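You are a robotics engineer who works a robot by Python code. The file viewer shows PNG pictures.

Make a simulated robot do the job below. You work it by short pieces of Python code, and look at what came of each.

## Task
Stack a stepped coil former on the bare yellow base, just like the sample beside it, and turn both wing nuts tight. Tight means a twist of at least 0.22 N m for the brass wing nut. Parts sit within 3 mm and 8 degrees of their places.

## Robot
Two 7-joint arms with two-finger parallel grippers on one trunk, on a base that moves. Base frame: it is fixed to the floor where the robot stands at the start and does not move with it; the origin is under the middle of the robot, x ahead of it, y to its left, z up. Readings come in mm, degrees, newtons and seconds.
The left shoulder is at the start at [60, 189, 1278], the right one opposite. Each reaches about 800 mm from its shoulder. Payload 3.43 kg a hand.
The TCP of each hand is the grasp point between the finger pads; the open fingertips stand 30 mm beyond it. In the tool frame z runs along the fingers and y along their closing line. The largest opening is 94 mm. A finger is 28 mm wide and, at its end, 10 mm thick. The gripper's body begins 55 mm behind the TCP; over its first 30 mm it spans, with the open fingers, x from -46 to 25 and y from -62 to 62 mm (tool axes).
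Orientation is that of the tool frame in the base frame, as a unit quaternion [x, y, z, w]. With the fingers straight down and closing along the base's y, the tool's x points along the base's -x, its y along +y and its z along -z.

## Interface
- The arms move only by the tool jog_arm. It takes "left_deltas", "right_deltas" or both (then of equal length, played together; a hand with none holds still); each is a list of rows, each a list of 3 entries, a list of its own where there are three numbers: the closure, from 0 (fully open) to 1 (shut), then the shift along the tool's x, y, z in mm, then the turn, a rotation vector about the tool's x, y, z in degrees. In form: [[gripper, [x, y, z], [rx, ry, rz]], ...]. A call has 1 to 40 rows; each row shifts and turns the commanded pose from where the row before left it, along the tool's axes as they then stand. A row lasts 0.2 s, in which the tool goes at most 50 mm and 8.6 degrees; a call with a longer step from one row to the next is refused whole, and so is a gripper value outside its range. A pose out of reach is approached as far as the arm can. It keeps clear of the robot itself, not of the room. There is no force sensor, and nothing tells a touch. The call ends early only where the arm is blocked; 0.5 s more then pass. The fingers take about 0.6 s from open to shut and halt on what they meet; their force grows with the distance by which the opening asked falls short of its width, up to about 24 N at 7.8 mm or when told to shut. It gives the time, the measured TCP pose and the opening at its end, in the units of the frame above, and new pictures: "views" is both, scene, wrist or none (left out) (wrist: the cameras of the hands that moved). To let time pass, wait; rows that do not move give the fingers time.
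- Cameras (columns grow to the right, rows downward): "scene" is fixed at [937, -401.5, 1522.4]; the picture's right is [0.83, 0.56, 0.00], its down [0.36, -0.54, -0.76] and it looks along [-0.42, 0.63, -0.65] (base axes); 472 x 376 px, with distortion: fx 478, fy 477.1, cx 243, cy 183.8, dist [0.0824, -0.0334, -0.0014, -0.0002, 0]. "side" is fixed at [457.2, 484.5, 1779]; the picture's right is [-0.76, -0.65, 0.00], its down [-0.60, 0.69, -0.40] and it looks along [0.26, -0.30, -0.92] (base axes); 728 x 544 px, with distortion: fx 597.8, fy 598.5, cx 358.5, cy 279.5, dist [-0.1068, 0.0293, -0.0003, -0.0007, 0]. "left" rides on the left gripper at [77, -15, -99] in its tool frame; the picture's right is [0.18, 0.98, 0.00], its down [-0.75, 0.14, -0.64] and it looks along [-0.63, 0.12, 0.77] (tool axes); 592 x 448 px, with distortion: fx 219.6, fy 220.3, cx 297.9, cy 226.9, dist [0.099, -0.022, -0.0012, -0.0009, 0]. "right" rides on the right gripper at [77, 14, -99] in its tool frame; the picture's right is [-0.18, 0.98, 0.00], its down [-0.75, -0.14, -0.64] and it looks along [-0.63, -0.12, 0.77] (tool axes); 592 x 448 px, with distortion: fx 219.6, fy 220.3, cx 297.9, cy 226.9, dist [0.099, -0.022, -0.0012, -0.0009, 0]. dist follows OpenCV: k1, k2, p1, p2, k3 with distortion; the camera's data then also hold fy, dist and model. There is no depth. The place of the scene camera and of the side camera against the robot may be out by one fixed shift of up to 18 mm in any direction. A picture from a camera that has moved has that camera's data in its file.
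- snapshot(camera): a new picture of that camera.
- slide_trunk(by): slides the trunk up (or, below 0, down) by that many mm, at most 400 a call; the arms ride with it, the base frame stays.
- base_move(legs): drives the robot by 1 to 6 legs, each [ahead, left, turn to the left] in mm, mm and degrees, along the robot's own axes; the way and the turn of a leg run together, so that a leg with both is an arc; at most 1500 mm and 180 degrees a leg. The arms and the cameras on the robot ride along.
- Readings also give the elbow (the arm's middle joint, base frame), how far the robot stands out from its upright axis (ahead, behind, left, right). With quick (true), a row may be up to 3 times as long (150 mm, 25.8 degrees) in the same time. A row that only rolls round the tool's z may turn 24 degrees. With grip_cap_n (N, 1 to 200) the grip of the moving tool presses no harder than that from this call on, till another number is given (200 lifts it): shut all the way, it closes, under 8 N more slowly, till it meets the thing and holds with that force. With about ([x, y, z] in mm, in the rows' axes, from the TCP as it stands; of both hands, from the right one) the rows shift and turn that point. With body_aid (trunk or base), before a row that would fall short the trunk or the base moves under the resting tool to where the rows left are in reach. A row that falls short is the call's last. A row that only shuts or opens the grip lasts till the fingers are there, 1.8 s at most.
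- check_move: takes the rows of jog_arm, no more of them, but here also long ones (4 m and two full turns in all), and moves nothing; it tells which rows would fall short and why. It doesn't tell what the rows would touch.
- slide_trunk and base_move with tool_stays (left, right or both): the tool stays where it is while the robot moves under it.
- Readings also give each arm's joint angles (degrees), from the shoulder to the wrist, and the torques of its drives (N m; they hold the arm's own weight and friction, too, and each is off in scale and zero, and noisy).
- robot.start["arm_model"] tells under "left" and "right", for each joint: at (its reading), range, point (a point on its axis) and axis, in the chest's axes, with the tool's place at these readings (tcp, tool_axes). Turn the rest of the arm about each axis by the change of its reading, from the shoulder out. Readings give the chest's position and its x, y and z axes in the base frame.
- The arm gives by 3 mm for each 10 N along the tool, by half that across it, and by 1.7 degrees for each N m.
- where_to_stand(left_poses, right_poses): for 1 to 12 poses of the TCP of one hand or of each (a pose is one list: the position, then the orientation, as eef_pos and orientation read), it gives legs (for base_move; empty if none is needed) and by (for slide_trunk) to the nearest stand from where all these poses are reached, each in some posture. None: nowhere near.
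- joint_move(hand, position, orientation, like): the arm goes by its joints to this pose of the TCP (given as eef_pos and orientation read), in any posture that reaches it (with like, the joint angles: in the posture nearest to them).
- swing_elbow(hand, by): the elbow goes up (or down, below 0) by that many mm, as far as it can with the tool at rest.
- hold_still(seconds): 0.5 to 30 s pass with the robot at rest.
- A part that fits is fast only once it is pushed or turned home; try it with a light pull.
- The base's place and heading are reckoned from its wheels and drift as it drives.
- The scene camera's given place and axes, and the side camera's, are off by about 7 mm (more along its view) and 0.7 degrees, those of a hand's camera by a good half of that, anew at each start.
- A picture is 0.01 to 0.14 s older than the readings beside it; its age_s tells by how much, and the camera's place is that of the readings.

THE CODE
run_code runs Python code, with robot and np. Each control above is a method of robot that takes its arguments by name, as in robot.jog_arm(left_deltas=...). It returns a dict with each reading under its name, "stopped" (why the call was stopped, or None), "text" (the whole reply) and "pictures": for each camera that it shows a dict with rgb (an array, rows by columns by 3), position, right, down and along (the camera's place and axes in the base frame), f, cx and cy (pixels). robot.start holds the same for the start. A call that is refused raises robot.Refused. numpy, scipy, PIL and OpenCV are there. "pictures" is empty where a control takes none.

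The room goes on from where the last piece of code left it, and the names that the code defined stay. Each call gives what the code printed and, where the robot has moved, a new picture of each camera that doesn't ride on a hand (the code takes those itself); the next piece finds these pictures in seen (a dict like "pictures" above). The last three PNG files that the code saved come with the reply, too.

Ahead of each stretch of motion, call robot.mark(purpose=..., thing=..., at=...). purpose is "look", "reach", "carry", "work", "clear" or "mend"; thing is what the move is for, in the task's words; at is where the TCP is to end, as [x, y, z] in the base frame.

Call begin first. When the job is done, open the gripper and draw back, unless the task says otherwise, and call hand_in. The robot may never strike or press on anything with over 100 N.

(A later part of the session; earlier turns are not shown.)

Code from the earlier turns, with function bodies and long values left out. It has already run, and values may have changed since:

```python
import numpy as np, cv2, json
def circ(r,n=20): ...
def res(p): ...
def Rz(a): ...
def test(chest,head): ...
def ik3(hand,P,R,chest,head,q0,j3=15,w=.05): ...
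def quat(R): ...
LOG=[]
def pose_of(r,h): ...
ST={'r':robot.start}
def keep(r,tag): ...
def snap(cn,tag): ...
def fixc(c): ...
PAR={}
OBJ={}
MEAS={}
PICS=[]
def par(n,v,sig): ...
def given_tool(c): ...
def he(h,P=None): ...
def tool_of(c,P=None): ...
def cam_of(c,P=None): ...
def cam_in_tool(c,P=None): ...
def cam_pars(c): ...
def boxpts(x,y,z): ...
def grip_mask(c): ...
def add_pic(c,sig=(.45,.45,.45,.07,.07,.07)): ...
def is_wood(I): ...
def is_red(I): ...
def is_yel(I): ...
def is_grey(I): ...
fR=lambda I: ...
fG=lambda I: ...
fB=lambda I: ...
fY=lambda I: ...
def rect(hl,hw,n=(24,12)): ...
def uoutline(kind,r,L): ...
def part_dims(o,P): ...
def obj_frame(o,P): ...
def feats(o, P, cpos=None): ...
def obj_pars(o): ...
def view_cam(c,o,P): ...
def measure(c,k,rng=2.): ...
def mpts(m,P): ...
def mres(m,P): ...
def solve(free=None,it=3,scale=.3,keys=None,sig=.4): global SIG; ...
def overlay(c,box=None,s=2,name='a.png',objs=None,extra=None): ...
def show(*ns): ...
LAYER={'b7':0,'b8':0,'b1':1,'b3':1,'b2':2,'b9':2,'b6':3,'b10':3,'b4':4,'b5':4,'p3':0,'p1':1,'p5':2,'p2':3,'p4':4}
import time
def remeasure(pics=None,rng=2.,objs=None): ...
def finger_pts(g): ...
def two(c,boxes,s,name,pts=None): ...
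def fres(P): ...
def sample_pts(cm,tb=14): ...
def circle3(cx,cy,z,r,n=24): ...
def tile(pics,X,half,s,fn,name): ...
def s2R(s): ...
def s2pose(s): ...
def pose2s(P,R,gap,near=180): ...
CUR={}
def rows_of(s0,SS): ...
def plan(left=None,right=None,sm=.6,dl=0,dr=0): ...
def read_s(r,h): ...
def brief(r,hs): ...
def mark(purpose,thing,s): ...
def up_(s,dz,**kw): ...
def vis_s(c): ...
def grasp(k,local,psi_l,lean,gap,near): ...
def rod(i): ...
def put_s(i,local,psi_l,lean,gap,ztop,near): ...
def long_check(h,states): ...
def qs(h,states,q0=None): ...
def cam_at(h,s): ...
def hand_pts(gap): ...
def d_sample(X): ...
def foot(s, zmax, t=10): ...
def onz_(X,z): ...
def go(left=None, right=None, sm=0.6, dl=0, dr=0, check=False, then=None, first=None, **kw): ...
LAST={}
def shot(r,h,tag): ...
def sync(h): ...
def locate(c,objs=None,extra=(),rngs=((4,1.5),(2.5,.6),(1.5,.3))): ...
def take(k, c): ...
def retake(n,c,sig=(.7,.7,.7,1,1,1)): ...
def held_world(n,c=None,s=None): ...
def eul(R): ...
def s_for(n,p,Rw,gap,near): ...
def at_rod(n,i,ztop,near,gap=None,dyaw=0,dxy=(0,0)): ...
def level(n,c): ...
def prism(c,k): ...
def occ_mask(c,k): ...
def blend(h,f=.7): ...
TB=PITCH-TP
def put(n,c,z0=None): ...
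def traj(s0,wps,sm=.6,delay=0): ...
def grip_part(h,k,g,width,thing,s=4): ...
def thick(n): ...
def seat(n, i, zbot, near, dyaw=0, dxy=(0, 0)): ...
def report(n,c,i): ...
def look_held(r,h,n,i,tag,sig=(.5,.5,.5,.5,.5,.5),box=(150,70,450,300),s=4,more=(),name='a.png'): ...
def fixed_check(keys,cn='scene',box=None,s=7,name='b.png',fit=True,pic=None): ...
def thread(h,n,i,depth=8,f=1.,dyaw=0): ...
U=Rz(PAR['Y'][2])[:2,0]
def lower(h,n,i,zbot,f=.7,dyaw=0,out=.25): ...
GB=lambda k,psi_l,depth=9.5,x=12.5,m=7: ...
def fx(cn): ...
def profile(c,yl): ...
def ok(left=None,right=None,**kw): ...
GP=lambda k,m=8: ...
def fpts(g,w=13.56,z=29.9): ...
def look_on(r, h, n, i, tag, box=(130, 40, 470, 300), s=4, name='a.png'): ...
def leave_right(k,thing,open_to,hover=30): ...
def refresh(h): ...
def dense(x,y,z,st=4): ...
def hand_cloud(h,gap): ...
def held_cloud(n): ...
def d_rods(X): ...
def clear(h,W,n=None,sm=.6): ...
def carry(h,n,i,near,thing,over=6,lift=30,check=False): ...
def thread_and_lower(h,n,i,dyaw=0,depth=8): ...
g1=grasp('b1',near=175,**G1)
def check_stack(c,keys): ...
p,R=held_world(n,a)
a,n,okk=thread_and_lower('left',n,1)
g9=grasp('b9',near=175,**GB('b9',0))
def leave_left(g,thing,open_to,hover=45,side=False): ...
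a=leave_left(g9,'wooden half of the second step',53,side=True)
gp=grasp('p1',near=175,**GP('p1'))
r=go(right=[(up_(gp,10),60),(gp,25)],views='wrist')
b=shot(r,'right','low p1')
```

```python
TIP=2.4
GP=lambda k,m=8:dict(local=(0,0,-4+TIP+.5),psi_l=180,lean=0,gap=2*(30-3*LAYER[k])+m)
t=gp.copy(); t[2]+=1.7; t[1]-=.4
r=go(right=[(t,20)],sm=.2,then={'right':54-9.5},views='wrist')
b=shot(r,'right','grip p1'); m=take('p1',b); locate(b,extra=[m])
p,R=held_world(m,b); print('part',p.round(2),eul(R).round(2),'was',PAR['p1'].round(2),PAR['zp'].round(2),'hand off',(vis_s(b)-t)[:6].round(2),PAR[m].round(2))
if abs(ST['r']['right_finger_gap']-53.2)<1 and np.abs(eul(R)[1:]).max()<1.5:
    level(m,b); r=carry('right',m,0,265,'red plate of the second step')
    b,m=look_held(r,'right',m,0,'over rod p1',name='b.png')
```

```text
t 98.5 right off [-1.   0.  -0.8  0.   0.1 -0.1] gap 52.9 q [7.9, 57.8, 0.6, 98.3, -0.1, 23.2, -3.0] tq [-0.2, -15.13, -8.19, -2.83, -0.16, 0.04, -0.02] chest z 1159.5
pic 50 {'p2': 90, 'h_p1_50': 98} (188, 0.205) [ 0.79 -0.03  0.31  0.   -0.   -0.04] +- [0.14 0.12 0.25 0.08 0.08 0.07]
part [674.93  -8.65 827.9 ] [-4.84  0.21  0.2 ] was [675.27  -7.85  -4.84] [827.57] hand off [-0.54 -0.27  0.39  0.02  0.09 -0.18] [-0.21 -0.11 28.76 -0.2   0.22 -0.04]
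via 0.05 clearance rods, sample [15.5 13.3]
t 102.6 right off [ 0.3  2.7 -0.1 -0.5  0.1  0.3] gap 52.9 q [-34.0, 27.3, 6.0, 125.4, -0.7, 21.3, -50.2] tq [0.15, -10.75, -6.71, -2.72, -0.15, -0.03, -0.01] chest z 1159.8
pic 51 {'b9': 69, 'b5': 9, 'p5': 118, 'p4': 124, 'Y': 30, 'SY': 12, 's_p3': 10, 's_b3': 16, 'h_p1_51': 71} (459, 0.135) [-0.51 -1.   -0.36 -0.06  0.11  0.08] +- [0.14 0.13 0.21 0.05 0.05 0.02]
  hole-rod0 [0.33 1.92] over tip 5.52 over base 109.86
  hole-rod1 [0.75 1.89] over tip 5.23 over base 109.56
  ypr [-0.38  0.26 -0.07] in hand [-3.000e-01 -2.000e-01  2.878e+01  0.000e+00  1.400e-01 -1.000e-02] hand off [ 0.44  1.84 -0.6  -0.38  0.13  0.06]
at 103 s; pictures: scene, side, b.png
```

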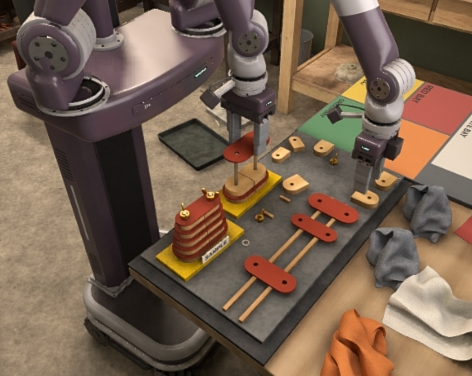

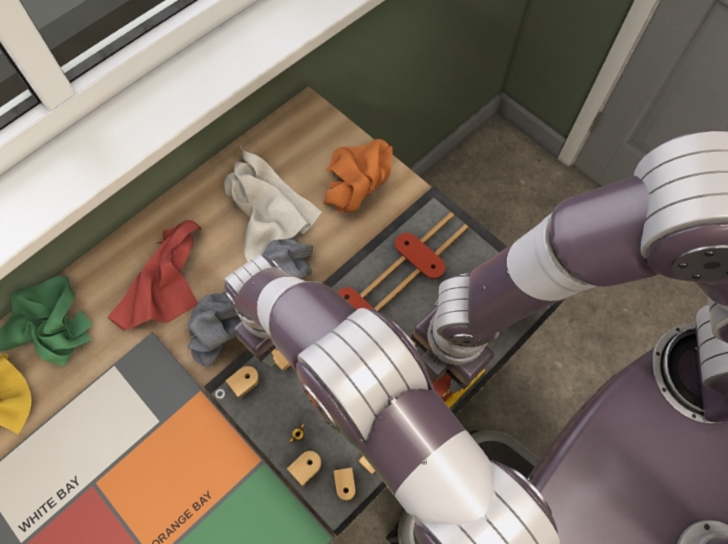

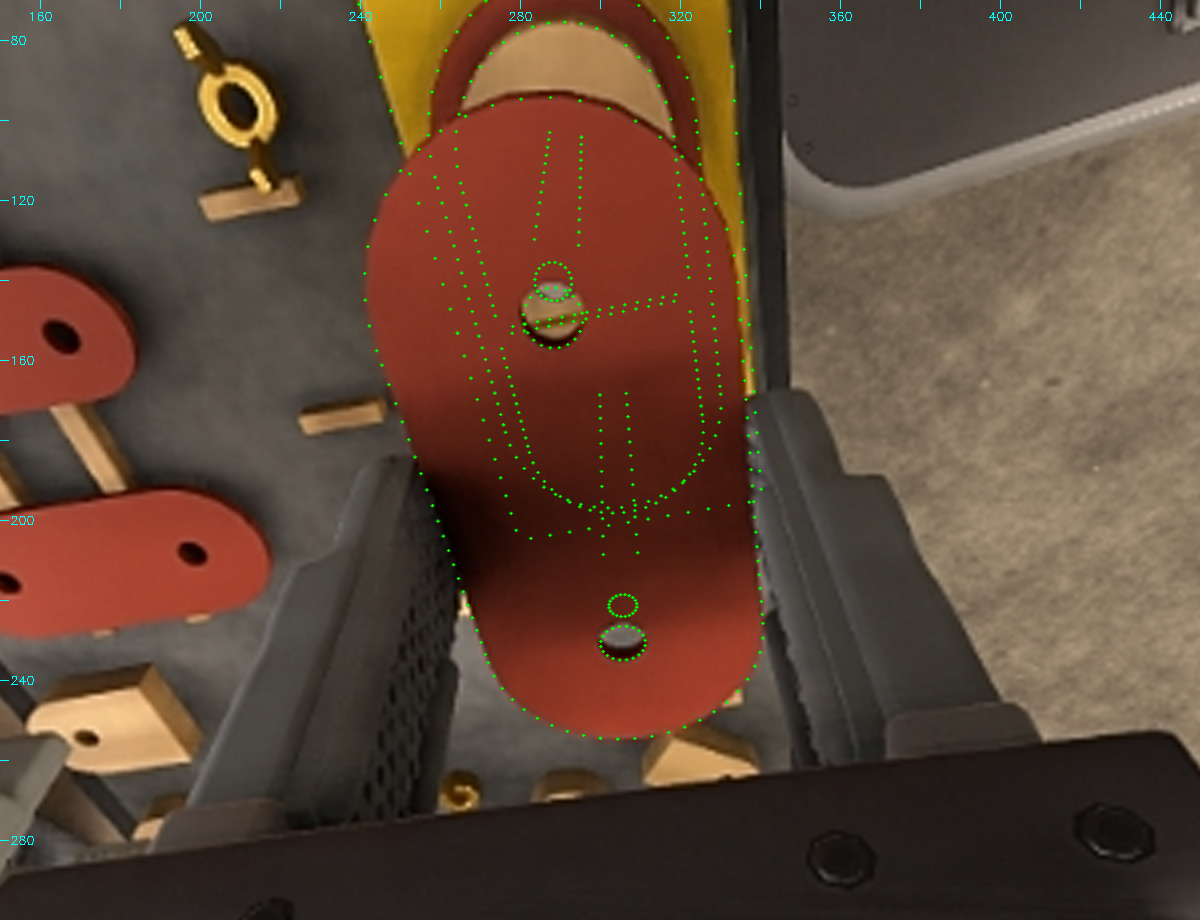

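```python
def trim(h,n,i,over=2.,dyaw=0,name='a.png'):
    sync(h); H=seat(n,i,PAR['rod'][2]+over,CUR[h][3],dyaw)
    r=go(**{h:[(H,10)]},sm=.4,views='wrist'); return look_held(r,h,n,i,'at tip',sig=(.3,.3,.3,.3,.3,.3),name=name)
def miss(n,c,i):
    p,R=held_world(n,c); t=thick(n)
    if OBJ[n]['kind']=='p': return max(min(np.linalg.norm((p+R@[s*PAR['d'][0],0,-t]-rod(j))[:2]) for j in(0,1)) for s in(-1,1))
    return np.linalg.norm((p-R[:,2]*t-rod(i))[:2])
b,m=trim('right',m,0,name='c.png')
if miss(m,b,0)<1.0: b,m,okk=thread_and_lower('right',m,0,depth=9)
```

```text
t 103.6 right off [ 0.8  1.  -0.1 -0.1  0.3  0.2] gap 52.9 q [-33.7, 27.8, 6.4, 125.4, -0.7, 20.4, -51.0] tq [0.08, -10.59, -6.95, -2.86, -0.07, -0.01, -0.06] chest z 1159.7
pic 52 {'b9': 70, 'p5': 116, 'p4': 124, 'Y': 29, 'SY': 13, 's_p3': 12, 's_b3': 14, 'h_p1_52': 77} (455, 0.134) [-0.17 -0.97 -0.76 -0.11  0.08  0.13] +- [0.15 0.13 0.23 0.05 0.06 0.02]
  hole-rod0 [ 0.66 -0.42] over tip 0.9 over base 105.23
  hole-rod1 [ 0.55 -0.41] over tip 0.55 over base 104.88
  ypr [ 0.1   0.31 -0.01] in hand [-2.900e-01 -2.200e-01  2.877e+01 -1.000e-02  1.400e-01  2.000e-02] hand off [ 0.58 -0.39 -1.29  0.12  0.31  0.02]
t 105.8 right off [ 0.2  1.9  1.  -0.1  0.3  0.2] gap 52.9 q [-33.7, 28.9, 7.3, 125.2, -0.8, 18.6, -50.9] tq [0.15, -10.99, -6.71, -2.48, -0.08, 0.01, -0.07] chest z 1159.8
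pic 53 {'b9': 70, 'b4': 14, 'p5': 116, 'p4': 125, 'Y': 29, 'SY': 13, 's_p3': 12, 's_b3': 12, 'h_p1_53': 43} (434, 0.133) [-0.87 -1.7  -0.91 -0.07  0.07  0.07] +- [0.14 0.12 0.18 0.05 0.05 0.02]
  hole-rod0 [-0.08 -0.66] over tip -8.44 over base 95.89
  hole-rod1 [-0.21 -0.66] over tip -8.88 over base 95.45
  ypr [0.12 0.4  0.04] in hand [-3.000e-01 -1.600e-01  2.882e+01 -6.000e-02  2.200e-01 -2.000e-02] hand off [-0.08 -0.66  0.39  0.09  0.31  0.01]
  outline px [0.3  1.25] 43 shift [-0.02  0.06  0.05 -0.05  0.08 -0.04]
t 107.9 right off [ 0.5  1.3 -0.4  0.2 -0.3 -0.1] gap 52.9 q [-33.3, 40.0, 9.5, 122.5, 2.4, 8.0, -54.4] tq [0.21, -11.57, -6.35, -1.96, -0.07, -0.08, -0.08] chest z 1163.0
pic 54 {'p5': 117, 'p4': 124, 'Y': 32, 's_p3': 12, 'h_p1_54': 37} (322, 0.139) [-0.76 -1.12 -0.21 -0.05  0.09 -0.  ] +- [0.1  0.09 0.18 0.06 0.05 0.02]
  hole-rod0 [ 0.44 -0.22] over tip -71.2 over base 33.13
  hole-rod1 [ 0.25 -0.2 ] over tip -71.12 over base 33.21
  ypr [ 0.17 -0.08  0.33] in hand [-0.27 -0.14 28.85 -0.08  0.29 -0.06] hand off [ 0.38 -0.19 -0.02  0.13 -0.15 -0.3 ]
  outline px [0.37 1.18] 37 shift [ 0.03  0.01  0.02 -0.03  0.07 -0.04]
  seat should be 32.8
at 108 s; pictures: scene, side, c.png, b.png, a.png
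```

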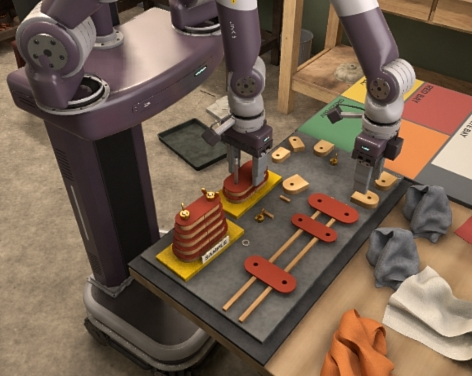

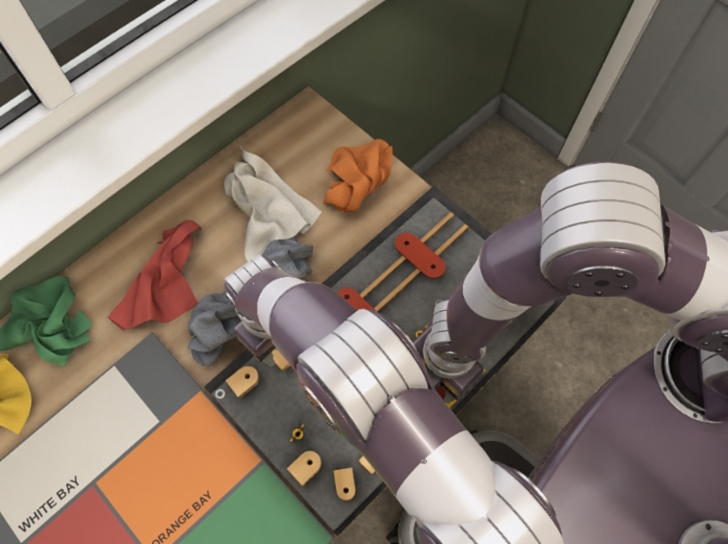

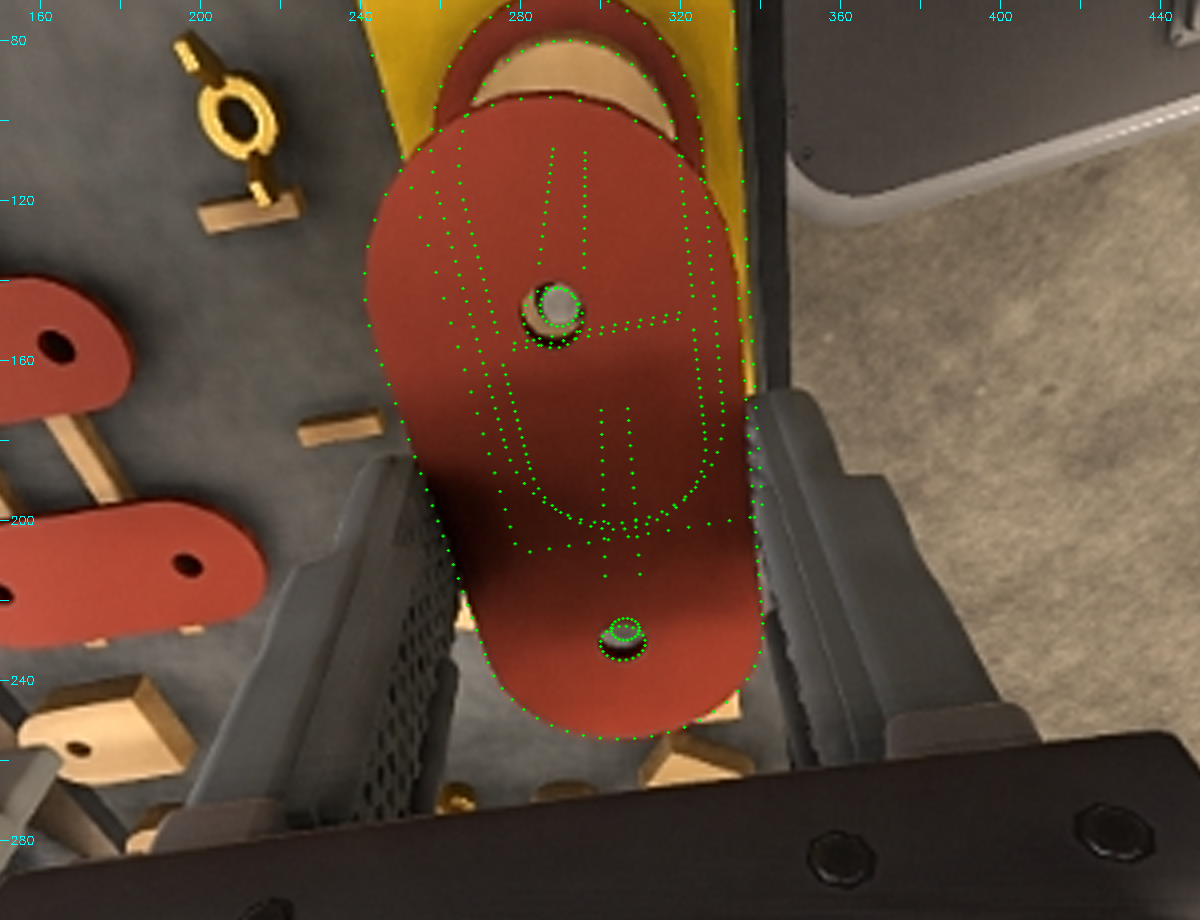

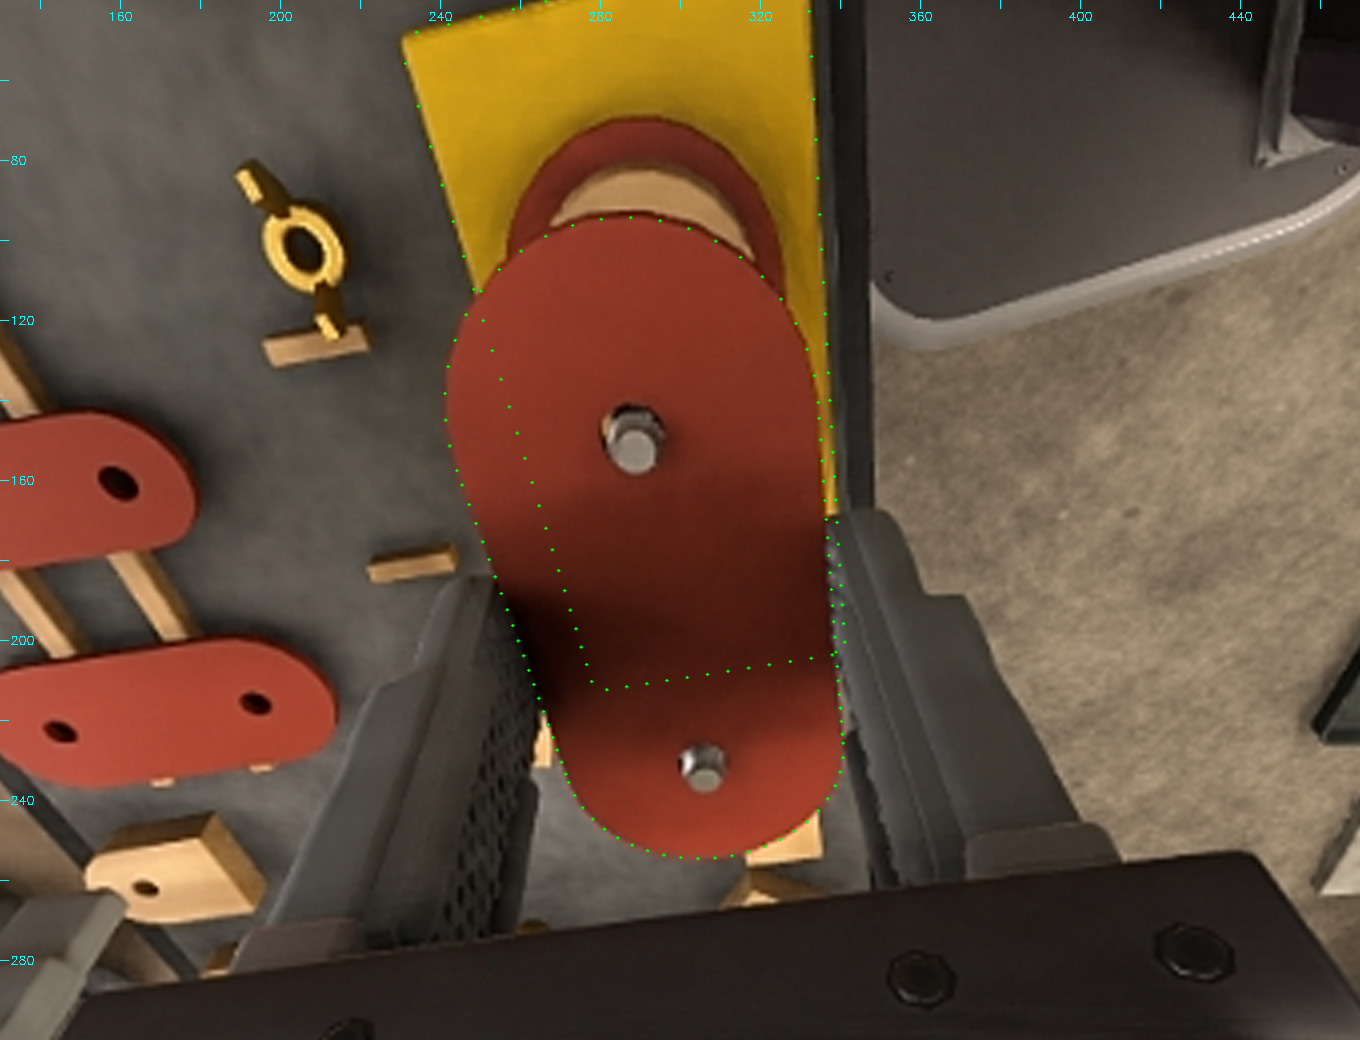

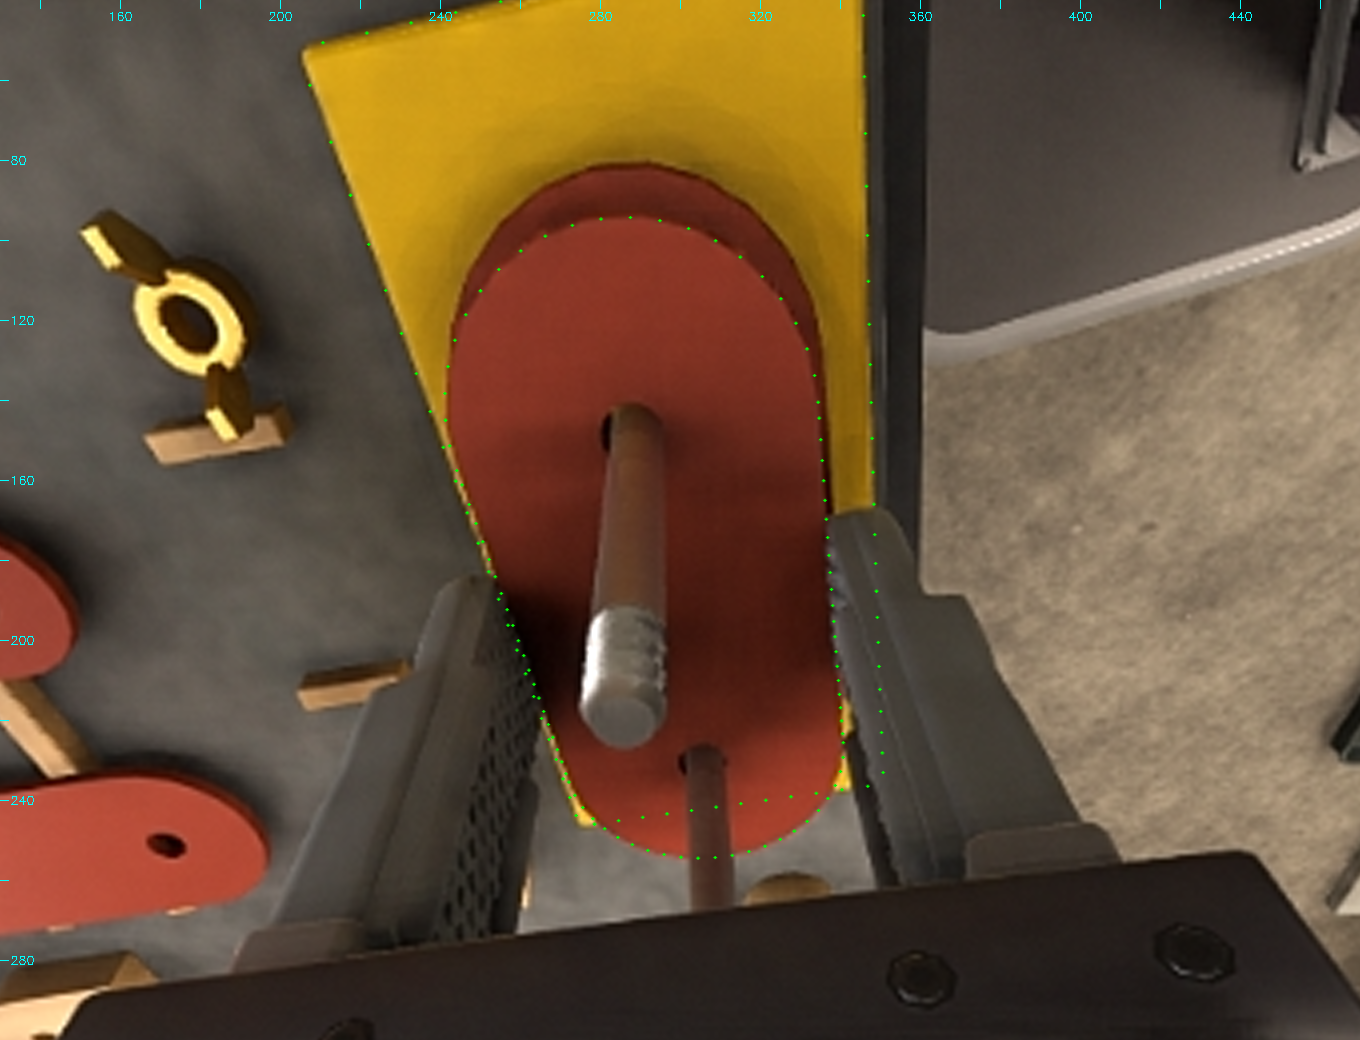

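```python
put(m,b)
def leave_right(hv,thing,open_to):
    h='right'; blend(h,.7); c0=CUR[h].copy(); c0[6]=open_to; CUR[h][6]=open_to
    top=c0.copy(); top[2]=PAR['rod'][2]+22
    mid=top+(hv-top)*.5; mid[2]=top[2]-8; mid[0]=max(mid[0],625); mid[6]=hv[6]
    W=[(up_(c0,10),60),(top,150),(mid,200),(hv,150)]
    cl=clear(h,W,sm=.4); print('clearance',cl.min(0).round(0),cl[0].round(0))
    if cl.min()<min(10,cl[0].min()-.5): raise RuntimeError('too close')
    mark('clear',thing,hv)
    r=go(right=W,first={h:open_to},sm=.4,views='wrist'); c=shot(r,h,'wait'); locate(c); print('hand off',(vis_s(c)-CUR[h])[:6].round(2)); return c
b=leave_right(np.array([680,80,885,175,0,0,56.]),'red plate of the second step',61)
overlay(b,None,2,'b.png')
a=refresh('left'); g9=grasp('b9',near=175,**GB('b9',0,depth=8))
a,n=grip_part('left','b9',g9,40,'wooden half of the third step')
p,R=held_world(n,a)
if abs(ST['r']['left_finger_gap']-39.4)<1 and np.abs(eul(R)[1:]).max()<1.5:
    level(n,a); r=carry('left',n,1,265,'wooden half of the third step')
    a,n=look_held(r,'left',n,1,'over rod b9',name='c.png',more=['s_p1'])
```

```text
clearance [19. 55.] [19. 55.]
t 112.7 right off [ 0.3  1.3  0.9 -0.  -0.1 -0.3] gap 55.9 q [-3.9, 48.6, 2.9, 99.1, 0.4, 29.1, 8.6] tq [0.42, -14.83, -7.9, -3.18, -0.13, -0.01, -0.1] chest z 1162.7
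pic 55 {'p5': 78, 'p2': 117, 'p4': 126} (321, 0.164) [-0.21 -0.42 -0.37 -0.04  0.04  0.01] +- [0.12 0.11 0.14 0.05 0.06 0.03]
hand off [ 0.08  1.36  0.24 -0.   -0.08 -0.35]
pic 56 {'b9': 82, 'b10': 52, 'p5': 110, 'p4': 82} (326, 0.136) [ 0.08 -0.44 -0.45  0.05  0.03  0.01] +- [0.09 0.07 0.07 0.04 0.07 0.03]
t 115.6 left off [ 0.8  0.9 -0.2 -0.5  0.1 -0. ] gap 39.4 q [-9.8, 60.4, 14.1, 67.7, 0.1, 37.8, 5.3] tq [0.85, -16.78, -10.7, -2.78, 0.05, 0.09, 0.12] chest z 1162.7
pic 57 {'b10': 59, 'p5': 106, 'p4': 62, 'h_b9_57': 50} (277, 0.171) [-0.02 -0.83  0.21  0.01  0.05  0.04] +- [0.06 0.05 0.05 0.03 0.07 0.03]
part [750.01 343.99 830.08] [ 1.7622e+02 -3.6000e-01 -1.6000e-01] was [750.07 343.73 176.13] [829.54] hand off [ 0.78  0.18 -0.63 -0.4   0.18  0.08]
via 0.55 clearance rods, sample [ 15.5 126.6]
t 119.2 left off [-0.6 -0.8  0.1  0.1 -0.3  0.3] gap 39.4 q [-34.7, 16.2, 26.3, 112.9, -0.5, 24.3, 120.0] tq [1.67, -10.92, -8.49, -1.55, 0.1, -0.02, 0.17] chest z 1164.1
pic 58 {'b2': 67, 'b10': 51, 'b5': 50, 'p5': 121, 'p4': 123, 'Y': 40, 'R': 20, 's_p1': 39, 'h_b9_58': 40} (551, 0.131) [ 0.37 -0.83 -0.43 -0.04  0.13  0.04] +- [0.1  0.12 0.15 0.03 0.04 0.02]
  hole-rod1 [-0.57 -2.19] over tip 5.67 over base 110.0
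  ypr [0.1  0.22 0.22] in hand [-1.161e+01  3.000e-02  2.076e+01 -3.000e-02 -1.000e-02 -1.000e-02] hand off [-0.62 -2.19 -0.41  0.1  -0.22  0.25]
at 119 s; pictures: scene, side, b.png, a.png, c.png
```

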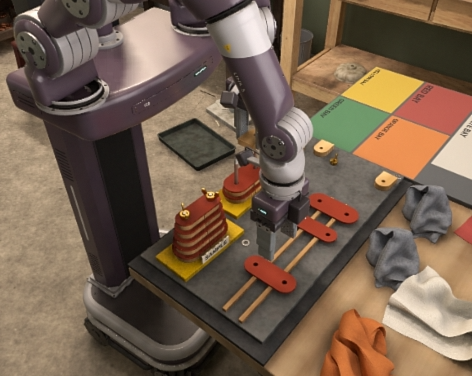

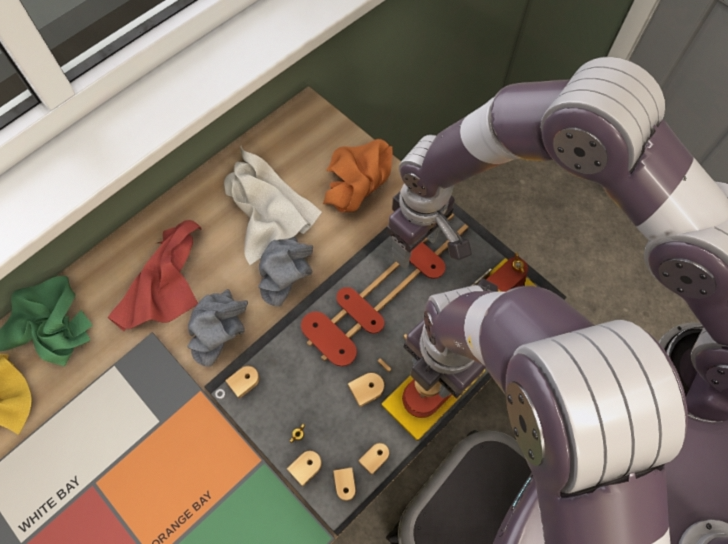

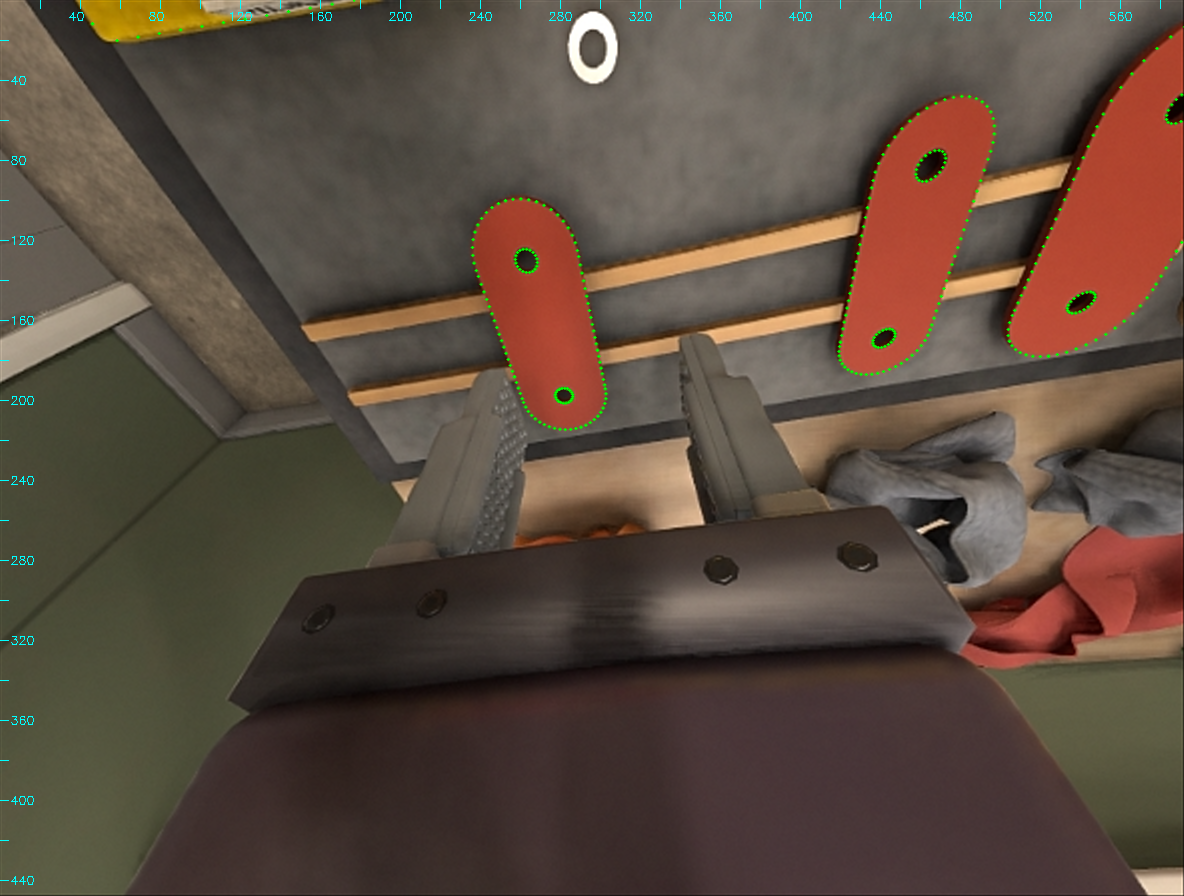

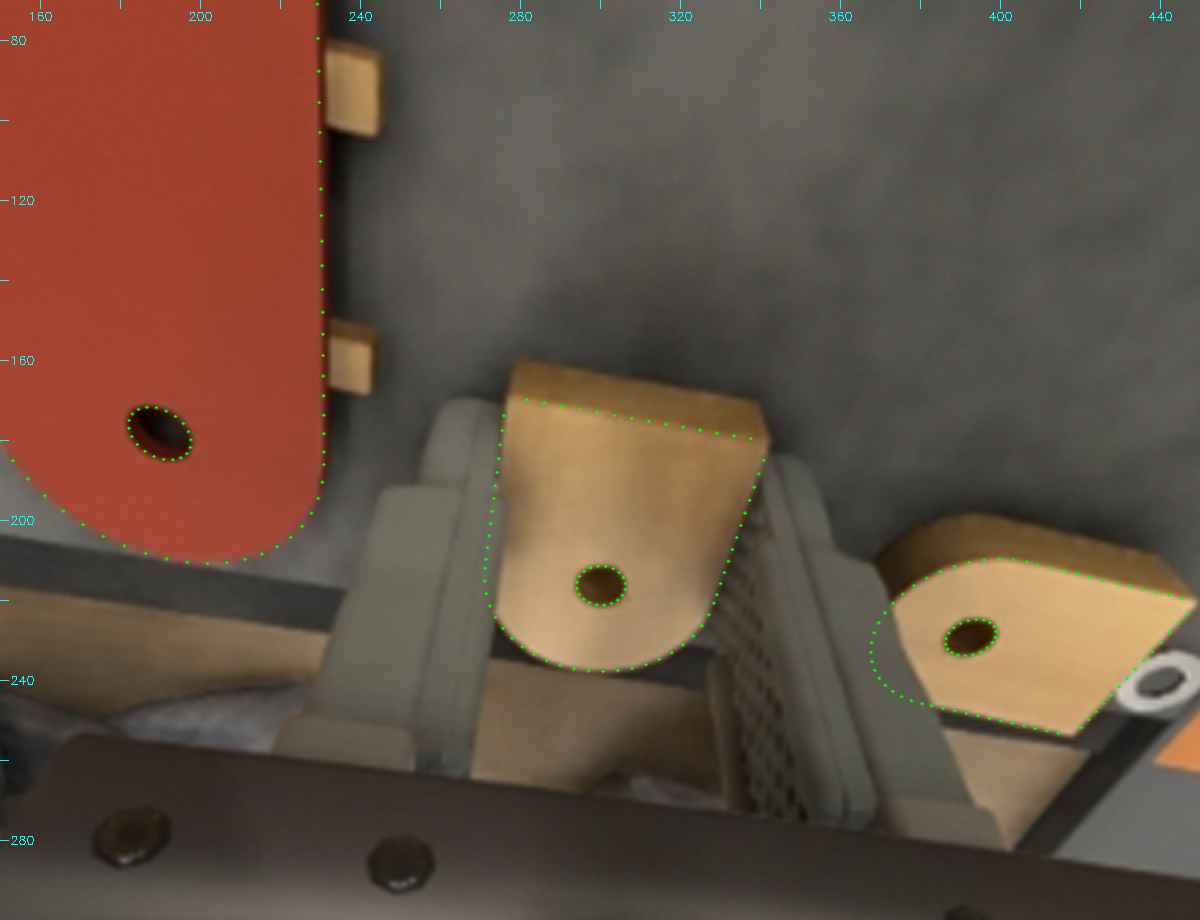

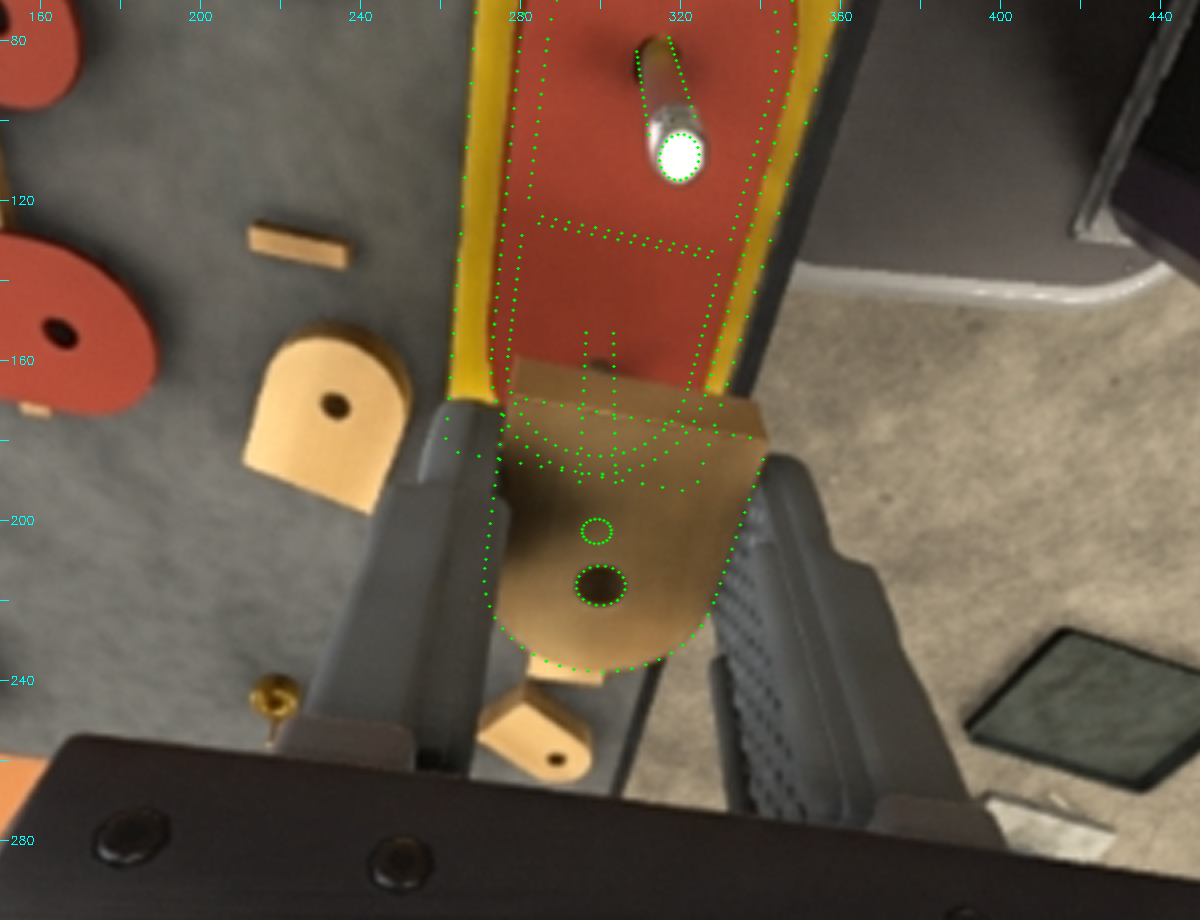

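```python
_feats0=feats; _objp0=obj_pars
def feats(o,P,cpos=None):
    z3=lambda A,z=0:np.c_[A,np.full(len(A),z)]
    if o['kind']=='Q':   # two rails
        hl,c_,hw=P['dimq']; F=[]
        for s in (1,-1):
            A,N=rect(hl,hw,(40,3)); F.append((z3(A+[0,s*c_]),z3(N),-1,fR,is_wood,None,.6))
        return F
    if o['kind']=='w':
        ro,ri=P['dimw']; A,N=circ(ro,32); A2,N2=circ(ri,20); ch=o.get('ch',fB); sg=o.get('sg',1)
        return [(z3(A),z3(N),-sg,ch,None,None,1.)]+([(z3(A2),z3(N2),sg,ch,None,None,1.)] if o.get('holes',True) else [])
    if o['kind']=='n':
        ro,ri=P['dimn']; A,N=circ(ro,36); A2,N2=circ(ri,24); k=np.abs(N[:,1])>.4
        return [(z3(A[k]),z3(N[k]),-1,fR,None,None,1.)]+([(z3(A2),z3(N2),1,fR,None,None,1.)] if o.get('holes',True) else [])
    return _feats0(o,P,cpos)
def obj_pars(o):
    if o['kind'] in 'Qwn': return [o['pose']]+([] if o.get('held') else [o['z']])+['dim'+o['kind'].lower()]
    return _objp0(o)
zm=PAR['zb'][0]-TB; c55=cam_of(LOG[55]); c57=cam_of(LOG[57])
e1=c55.onz([(152.5,166.5),(175,199)],zm+8.4).mean(0); e2=c57.onz([(245,94),(243,161.5)],zm+8.4).mean(0); print(e1,e2)
par('Q',[*((e1+e2)/2)[:2],85.2],5); par('dimq',[np.linalg.norm(e2-e1)/2,17.4,3.8],3); par('zq',zm+8.4,3); OBJ['Q']=dict(kind='Q',pose='Q',z='zq',on=True)
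cm=cam_of(LOG[3]); k4=cm.onz([(555,299),(338,532),(433,197),(210,390)],zm); print(k4.round(1))
Ry=Rz(85.25); q=(k4-k4.mean(0))@Ry
par('M',[*k4.mean(0)[:2],85.25],10); par('dimm',np.abs(q[:,:2]).mean(0),10); PAR['zm']=np.array([zm]); OBJ['M']=dict(kind='M',pose='M',z='zm',on=True)
sel=[c for c in PICS if c.name in('left','right') and c.id>=4]+[LOG[0],LOG[3]]
for c in sel: c.objs=c.objs+['Q','M']
for rng,sc0 in ((4,1.5),(2,.5),(1.5,.3)):
    remeasure(sel,rng,['Q','M']); print(solve(free=['Q','M','dimq','dimm','zq','zm'],scale=sc0,it=2,keys=[k for k in MEAS if k[1] in 'QM']))
t0=time.time(); print(solve(it=2),time.time()-t0)
show('Q','dimq','zq','M','dimm','zm','zb','zp','zy','Y','rod','he_left','he_right','fing','arm_left','arm_right')
overlay(LOG[42],None,2,'a.png',objs=['Q','M']); overlay(LOG[55],None,2,'b.png',objs=['Q','M']); overlay(LOG[11],None,2,'c.png',objs=['Q','M'])
report(n,a,1)
```

```text
[671.98304943 -47.19714272 823.53471722] [700.94746384 307.0006314  823.53471722]
[[452.3 -34.9 815.1]
 [487.4 490.6 815.1]
 [739.4 -57.  815.1]
 [787.3 466.4 815.1]]
(3071, 0.131)
(3130, 0.123)
(3123, 0.122)
(31101, 0.116) 9.455841779708862
Q [687.07 129.41  85.23] +- [0.47 0.48 0.05]
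dimq [177.66  17.52   3.81] +- [0.13 0.02 0.02]
zq [823.29] +- [1.26]
M [616.6  218.21  85.2 ] +- [0.46 0.47 0.05]
dimm [265.04 144.97] +- [0.17 0.11]
zm [814.75] +- [1.26]
zb [829.65] +- [1.26]
zp [827.64] +- [1.26]
zy [826.64] +- [1.26]
Y [516.8  226.72  85.21] +- [0.45 0.46 0.05]
rod [  3.74   2.88 931.07] +- [0.04 0.04 1.26]
he_left [ 2.03 -2.99 -0.28  0.44  0.04 -0.19] +- [0.11 0.13 0.17 0.02 0.02 0.08]
he_right [ 2.41 -1.58 -1.3  -0.35  0.03 -0.  ] +- [0.14 0.18 0.22 0.03 0.03 0.09]
fing [13.57 29.87 47.48] +- [0.13 0.2  0.12]
arm_left [ 0.69  0.01  0.03 -0.02  0.02  0.02] +- [0.47 0.48 1.27 0.02 0.02 0.08]
arm_right [ 0.53 -0.01  0.12 -0.05  0.02  0.06] +- [0.49 0.49 1.28 0.03 0.03 0.09]
  hole-rod1 [-0.53 -2.22] over tip 5.83 over base 110.26
  ypr [0.19 0.19 0.23] in hand [-1.165e+01 -3.000e-02  2.075e+01 -4.000e-02 -1.000e-02 -1.000e-02] hand off [-0.72 -2.13 -0.13  0.09 -0.19  0.27]
at 119 s; pictures: a.png, b.png, c.png
```

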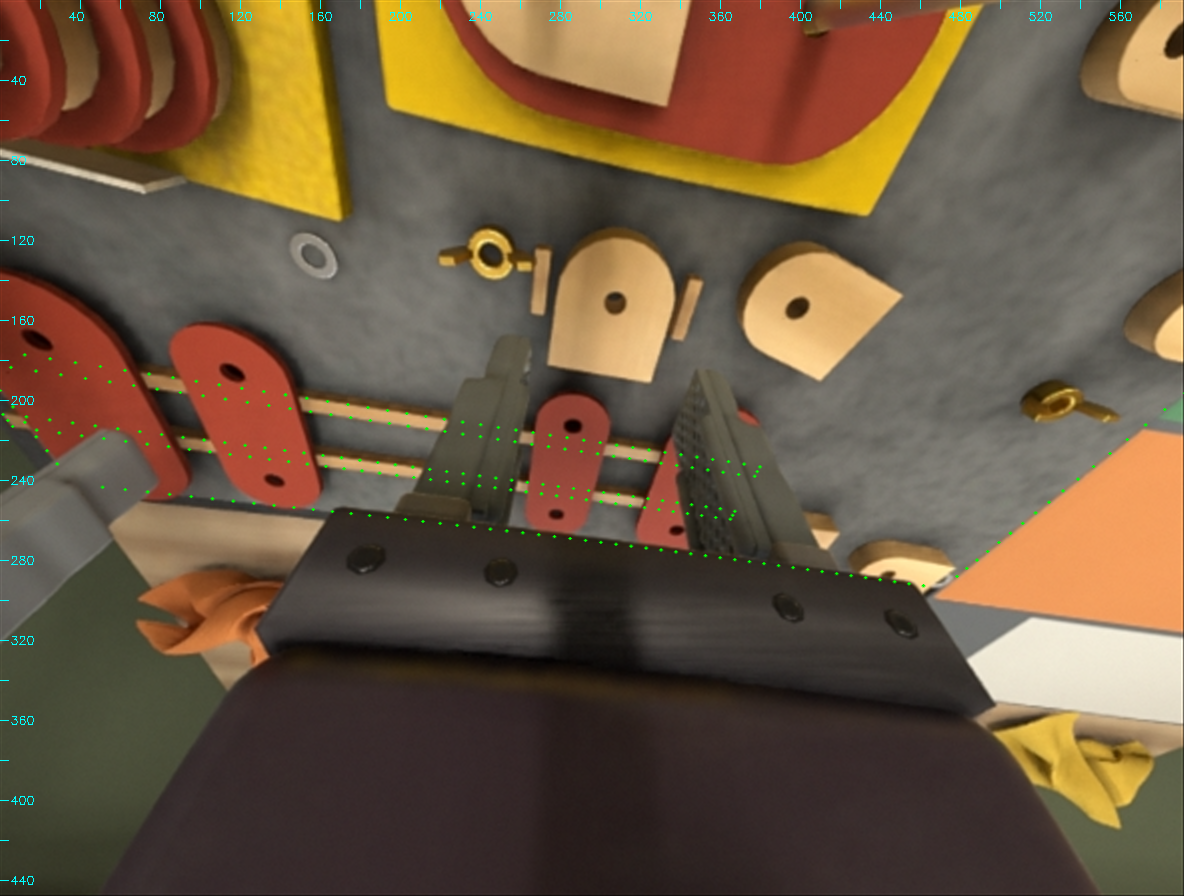

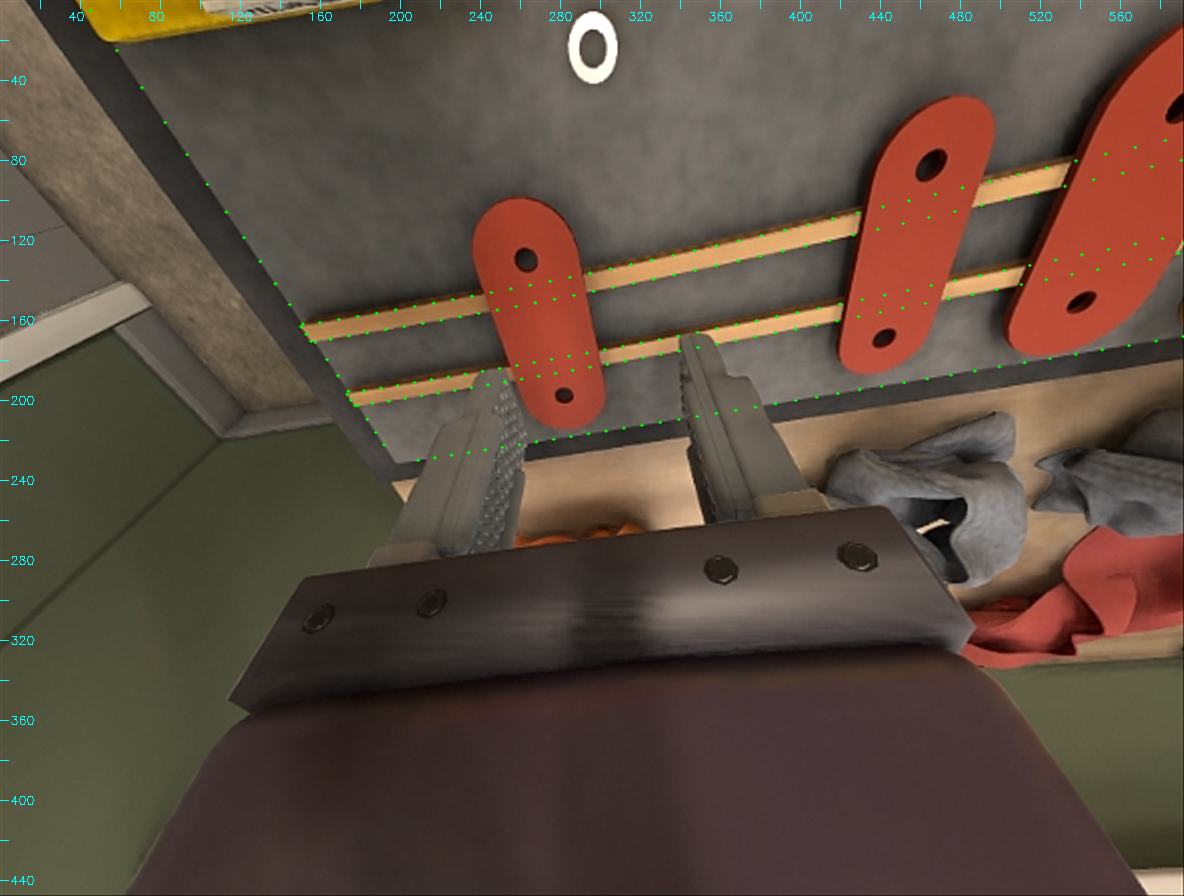

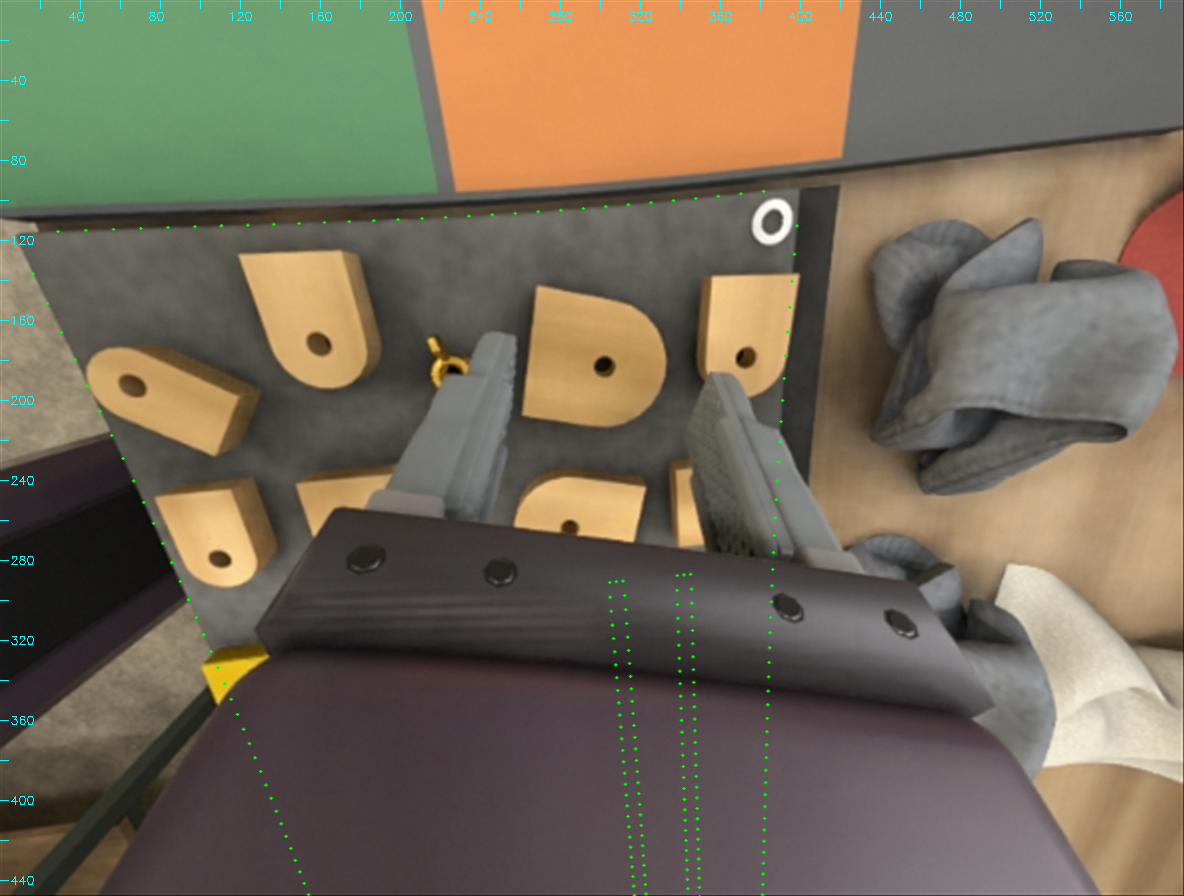

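```python
OBJ['R']['z0']=40
def fit_on(h,n,i,depth=8):
    c=LAST[h]
    if miss(n,c,i)>1.45: c,n=trim(h,n,i,over=2.5,name='c.png')
    if miss(n,c,i)>1.45: print('still off'); return c,n,False
    return thread_and_lower(h,n,i,depth=depth)
a,n,okk=fit_on('left',n,1)
```

```text
t 120.3 left off [ 0.2  1.3 -0.   0.   0.2 -0.3] gap 39.4 q [-33.9, 16.7, 26.6, 112.7, 0.7, 23.9, 118.1] tq [1.49, -11.46, -8.32, -1.49, 0.03, 0.0, 0.18] chest z 1164.1
pic 59 {'b2': 67, 'b10': 42, 'b4': 16, 'b5': 38, 'p5': 121, 'p4': 122, 'Y': 38, 'R': 20, 's_p1': 39, 'Q': 28, 'M': 26, 'h_b9_59': 41} (598, 0.12) [ 0.02 -1.11  0.34 -0.01 -0.01  0.04] +- [0.09 0.1  0.14 0.03 0.03 0.02]
  hole-rod1 [ 0.32 -0.23] over tip 2.24 over base 106.67
  ypr [ 0.15 -0.16 -0.21] in hand [-1.163e+01 -3.000e-02  2.074e+01 -6.000e-02 -2.000e-02  0.000e+00] hand off [ 0.37 -0.19 -0.23  0.16  0.18 -0.19]
t 121.6 left off [-0.8  0.6  0.7  0.   0.1 -0.3] gap 39.4 q [-34.0, 17.9, 27.4, 112.3, 0.7, 22.3, 118.1] tq [1.12, -11.03, -8.33, -1.37, 0.03, -0.05, 0.23] chest z 1164.1
pic 60 {'b2': 65, 'b10': 17, 'b4': 23, 'b5': 21, 'p5': 120, 'p4': 122, 'Y': 35, 'R': 20, 's_p1': 38, 'Q': 26, 'M': 24, 'h_b9_60': 22} (533, 0.125) [ 0.66 -0.06  0.61  0.06 -0.01  0.06] +- [0.09 0.09 0.14 0.03 0.04 0.02]
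  hole-rod1 [-0.43 -0.04] over tip -7.66 over base 96.77
  ypr [ 0.1  -0.01 -0.3 ] in hand [-1.147e+01  1.000e-02  2.082e+01 -1.200e-01 -1.300e-01  6.000e-02] hand off [-0.31  0.09  0.43  0.16  0.12 -0.24]
  outline px [0.19 0.5 ] 22 shift [ 0.16  0.04  0.07 -0.06 -0.11  0.05]
t 123.7 left off [-0.7  0.   1.4  0.1  0.   0.1] gap 39.4 q [-34.2, 26.1, 32.1, 108.4, 0.1, 12.9, 118.9] tq [1.24, -11.62, -8.11, -1.25, -0.01, 0.02, 0.15] chest z 1164.1
pic 61 {'b2': 62, 'b4': 8, 'p5': 109, 'p4': 67, 'Y': 23, 'R': 15, 's_p1': 28, 'Q': 20, 'M': 12, 'h_b9_61': 26} (370, 0.122) [ 0.17  0.34 -0.22 -0.02 -0.01 -0.03] +- [0.05 0.07 0.12 0.04 0.03 0.02]
  hole-rod1 [-0.14 -0.43] over tip -67.16 over base 37.28
  ypr [-0.05 -0.18  0.17] in hand [-1.154e+01 -6.000e-02  2.083e+01 -1.500e-01 -1.000e-02  2.100e-01] hand off [-0.22 -0.7   0.09  0.11  0.05  0.2 ]
  outline px [0.15 0.34] 26 shift [-0.07 -0.07  0.01 -0.03  0.12  0.16]
  seat should be 36.8
at 124 s; pictures: scene, side, c.png, b.png, a.png
```

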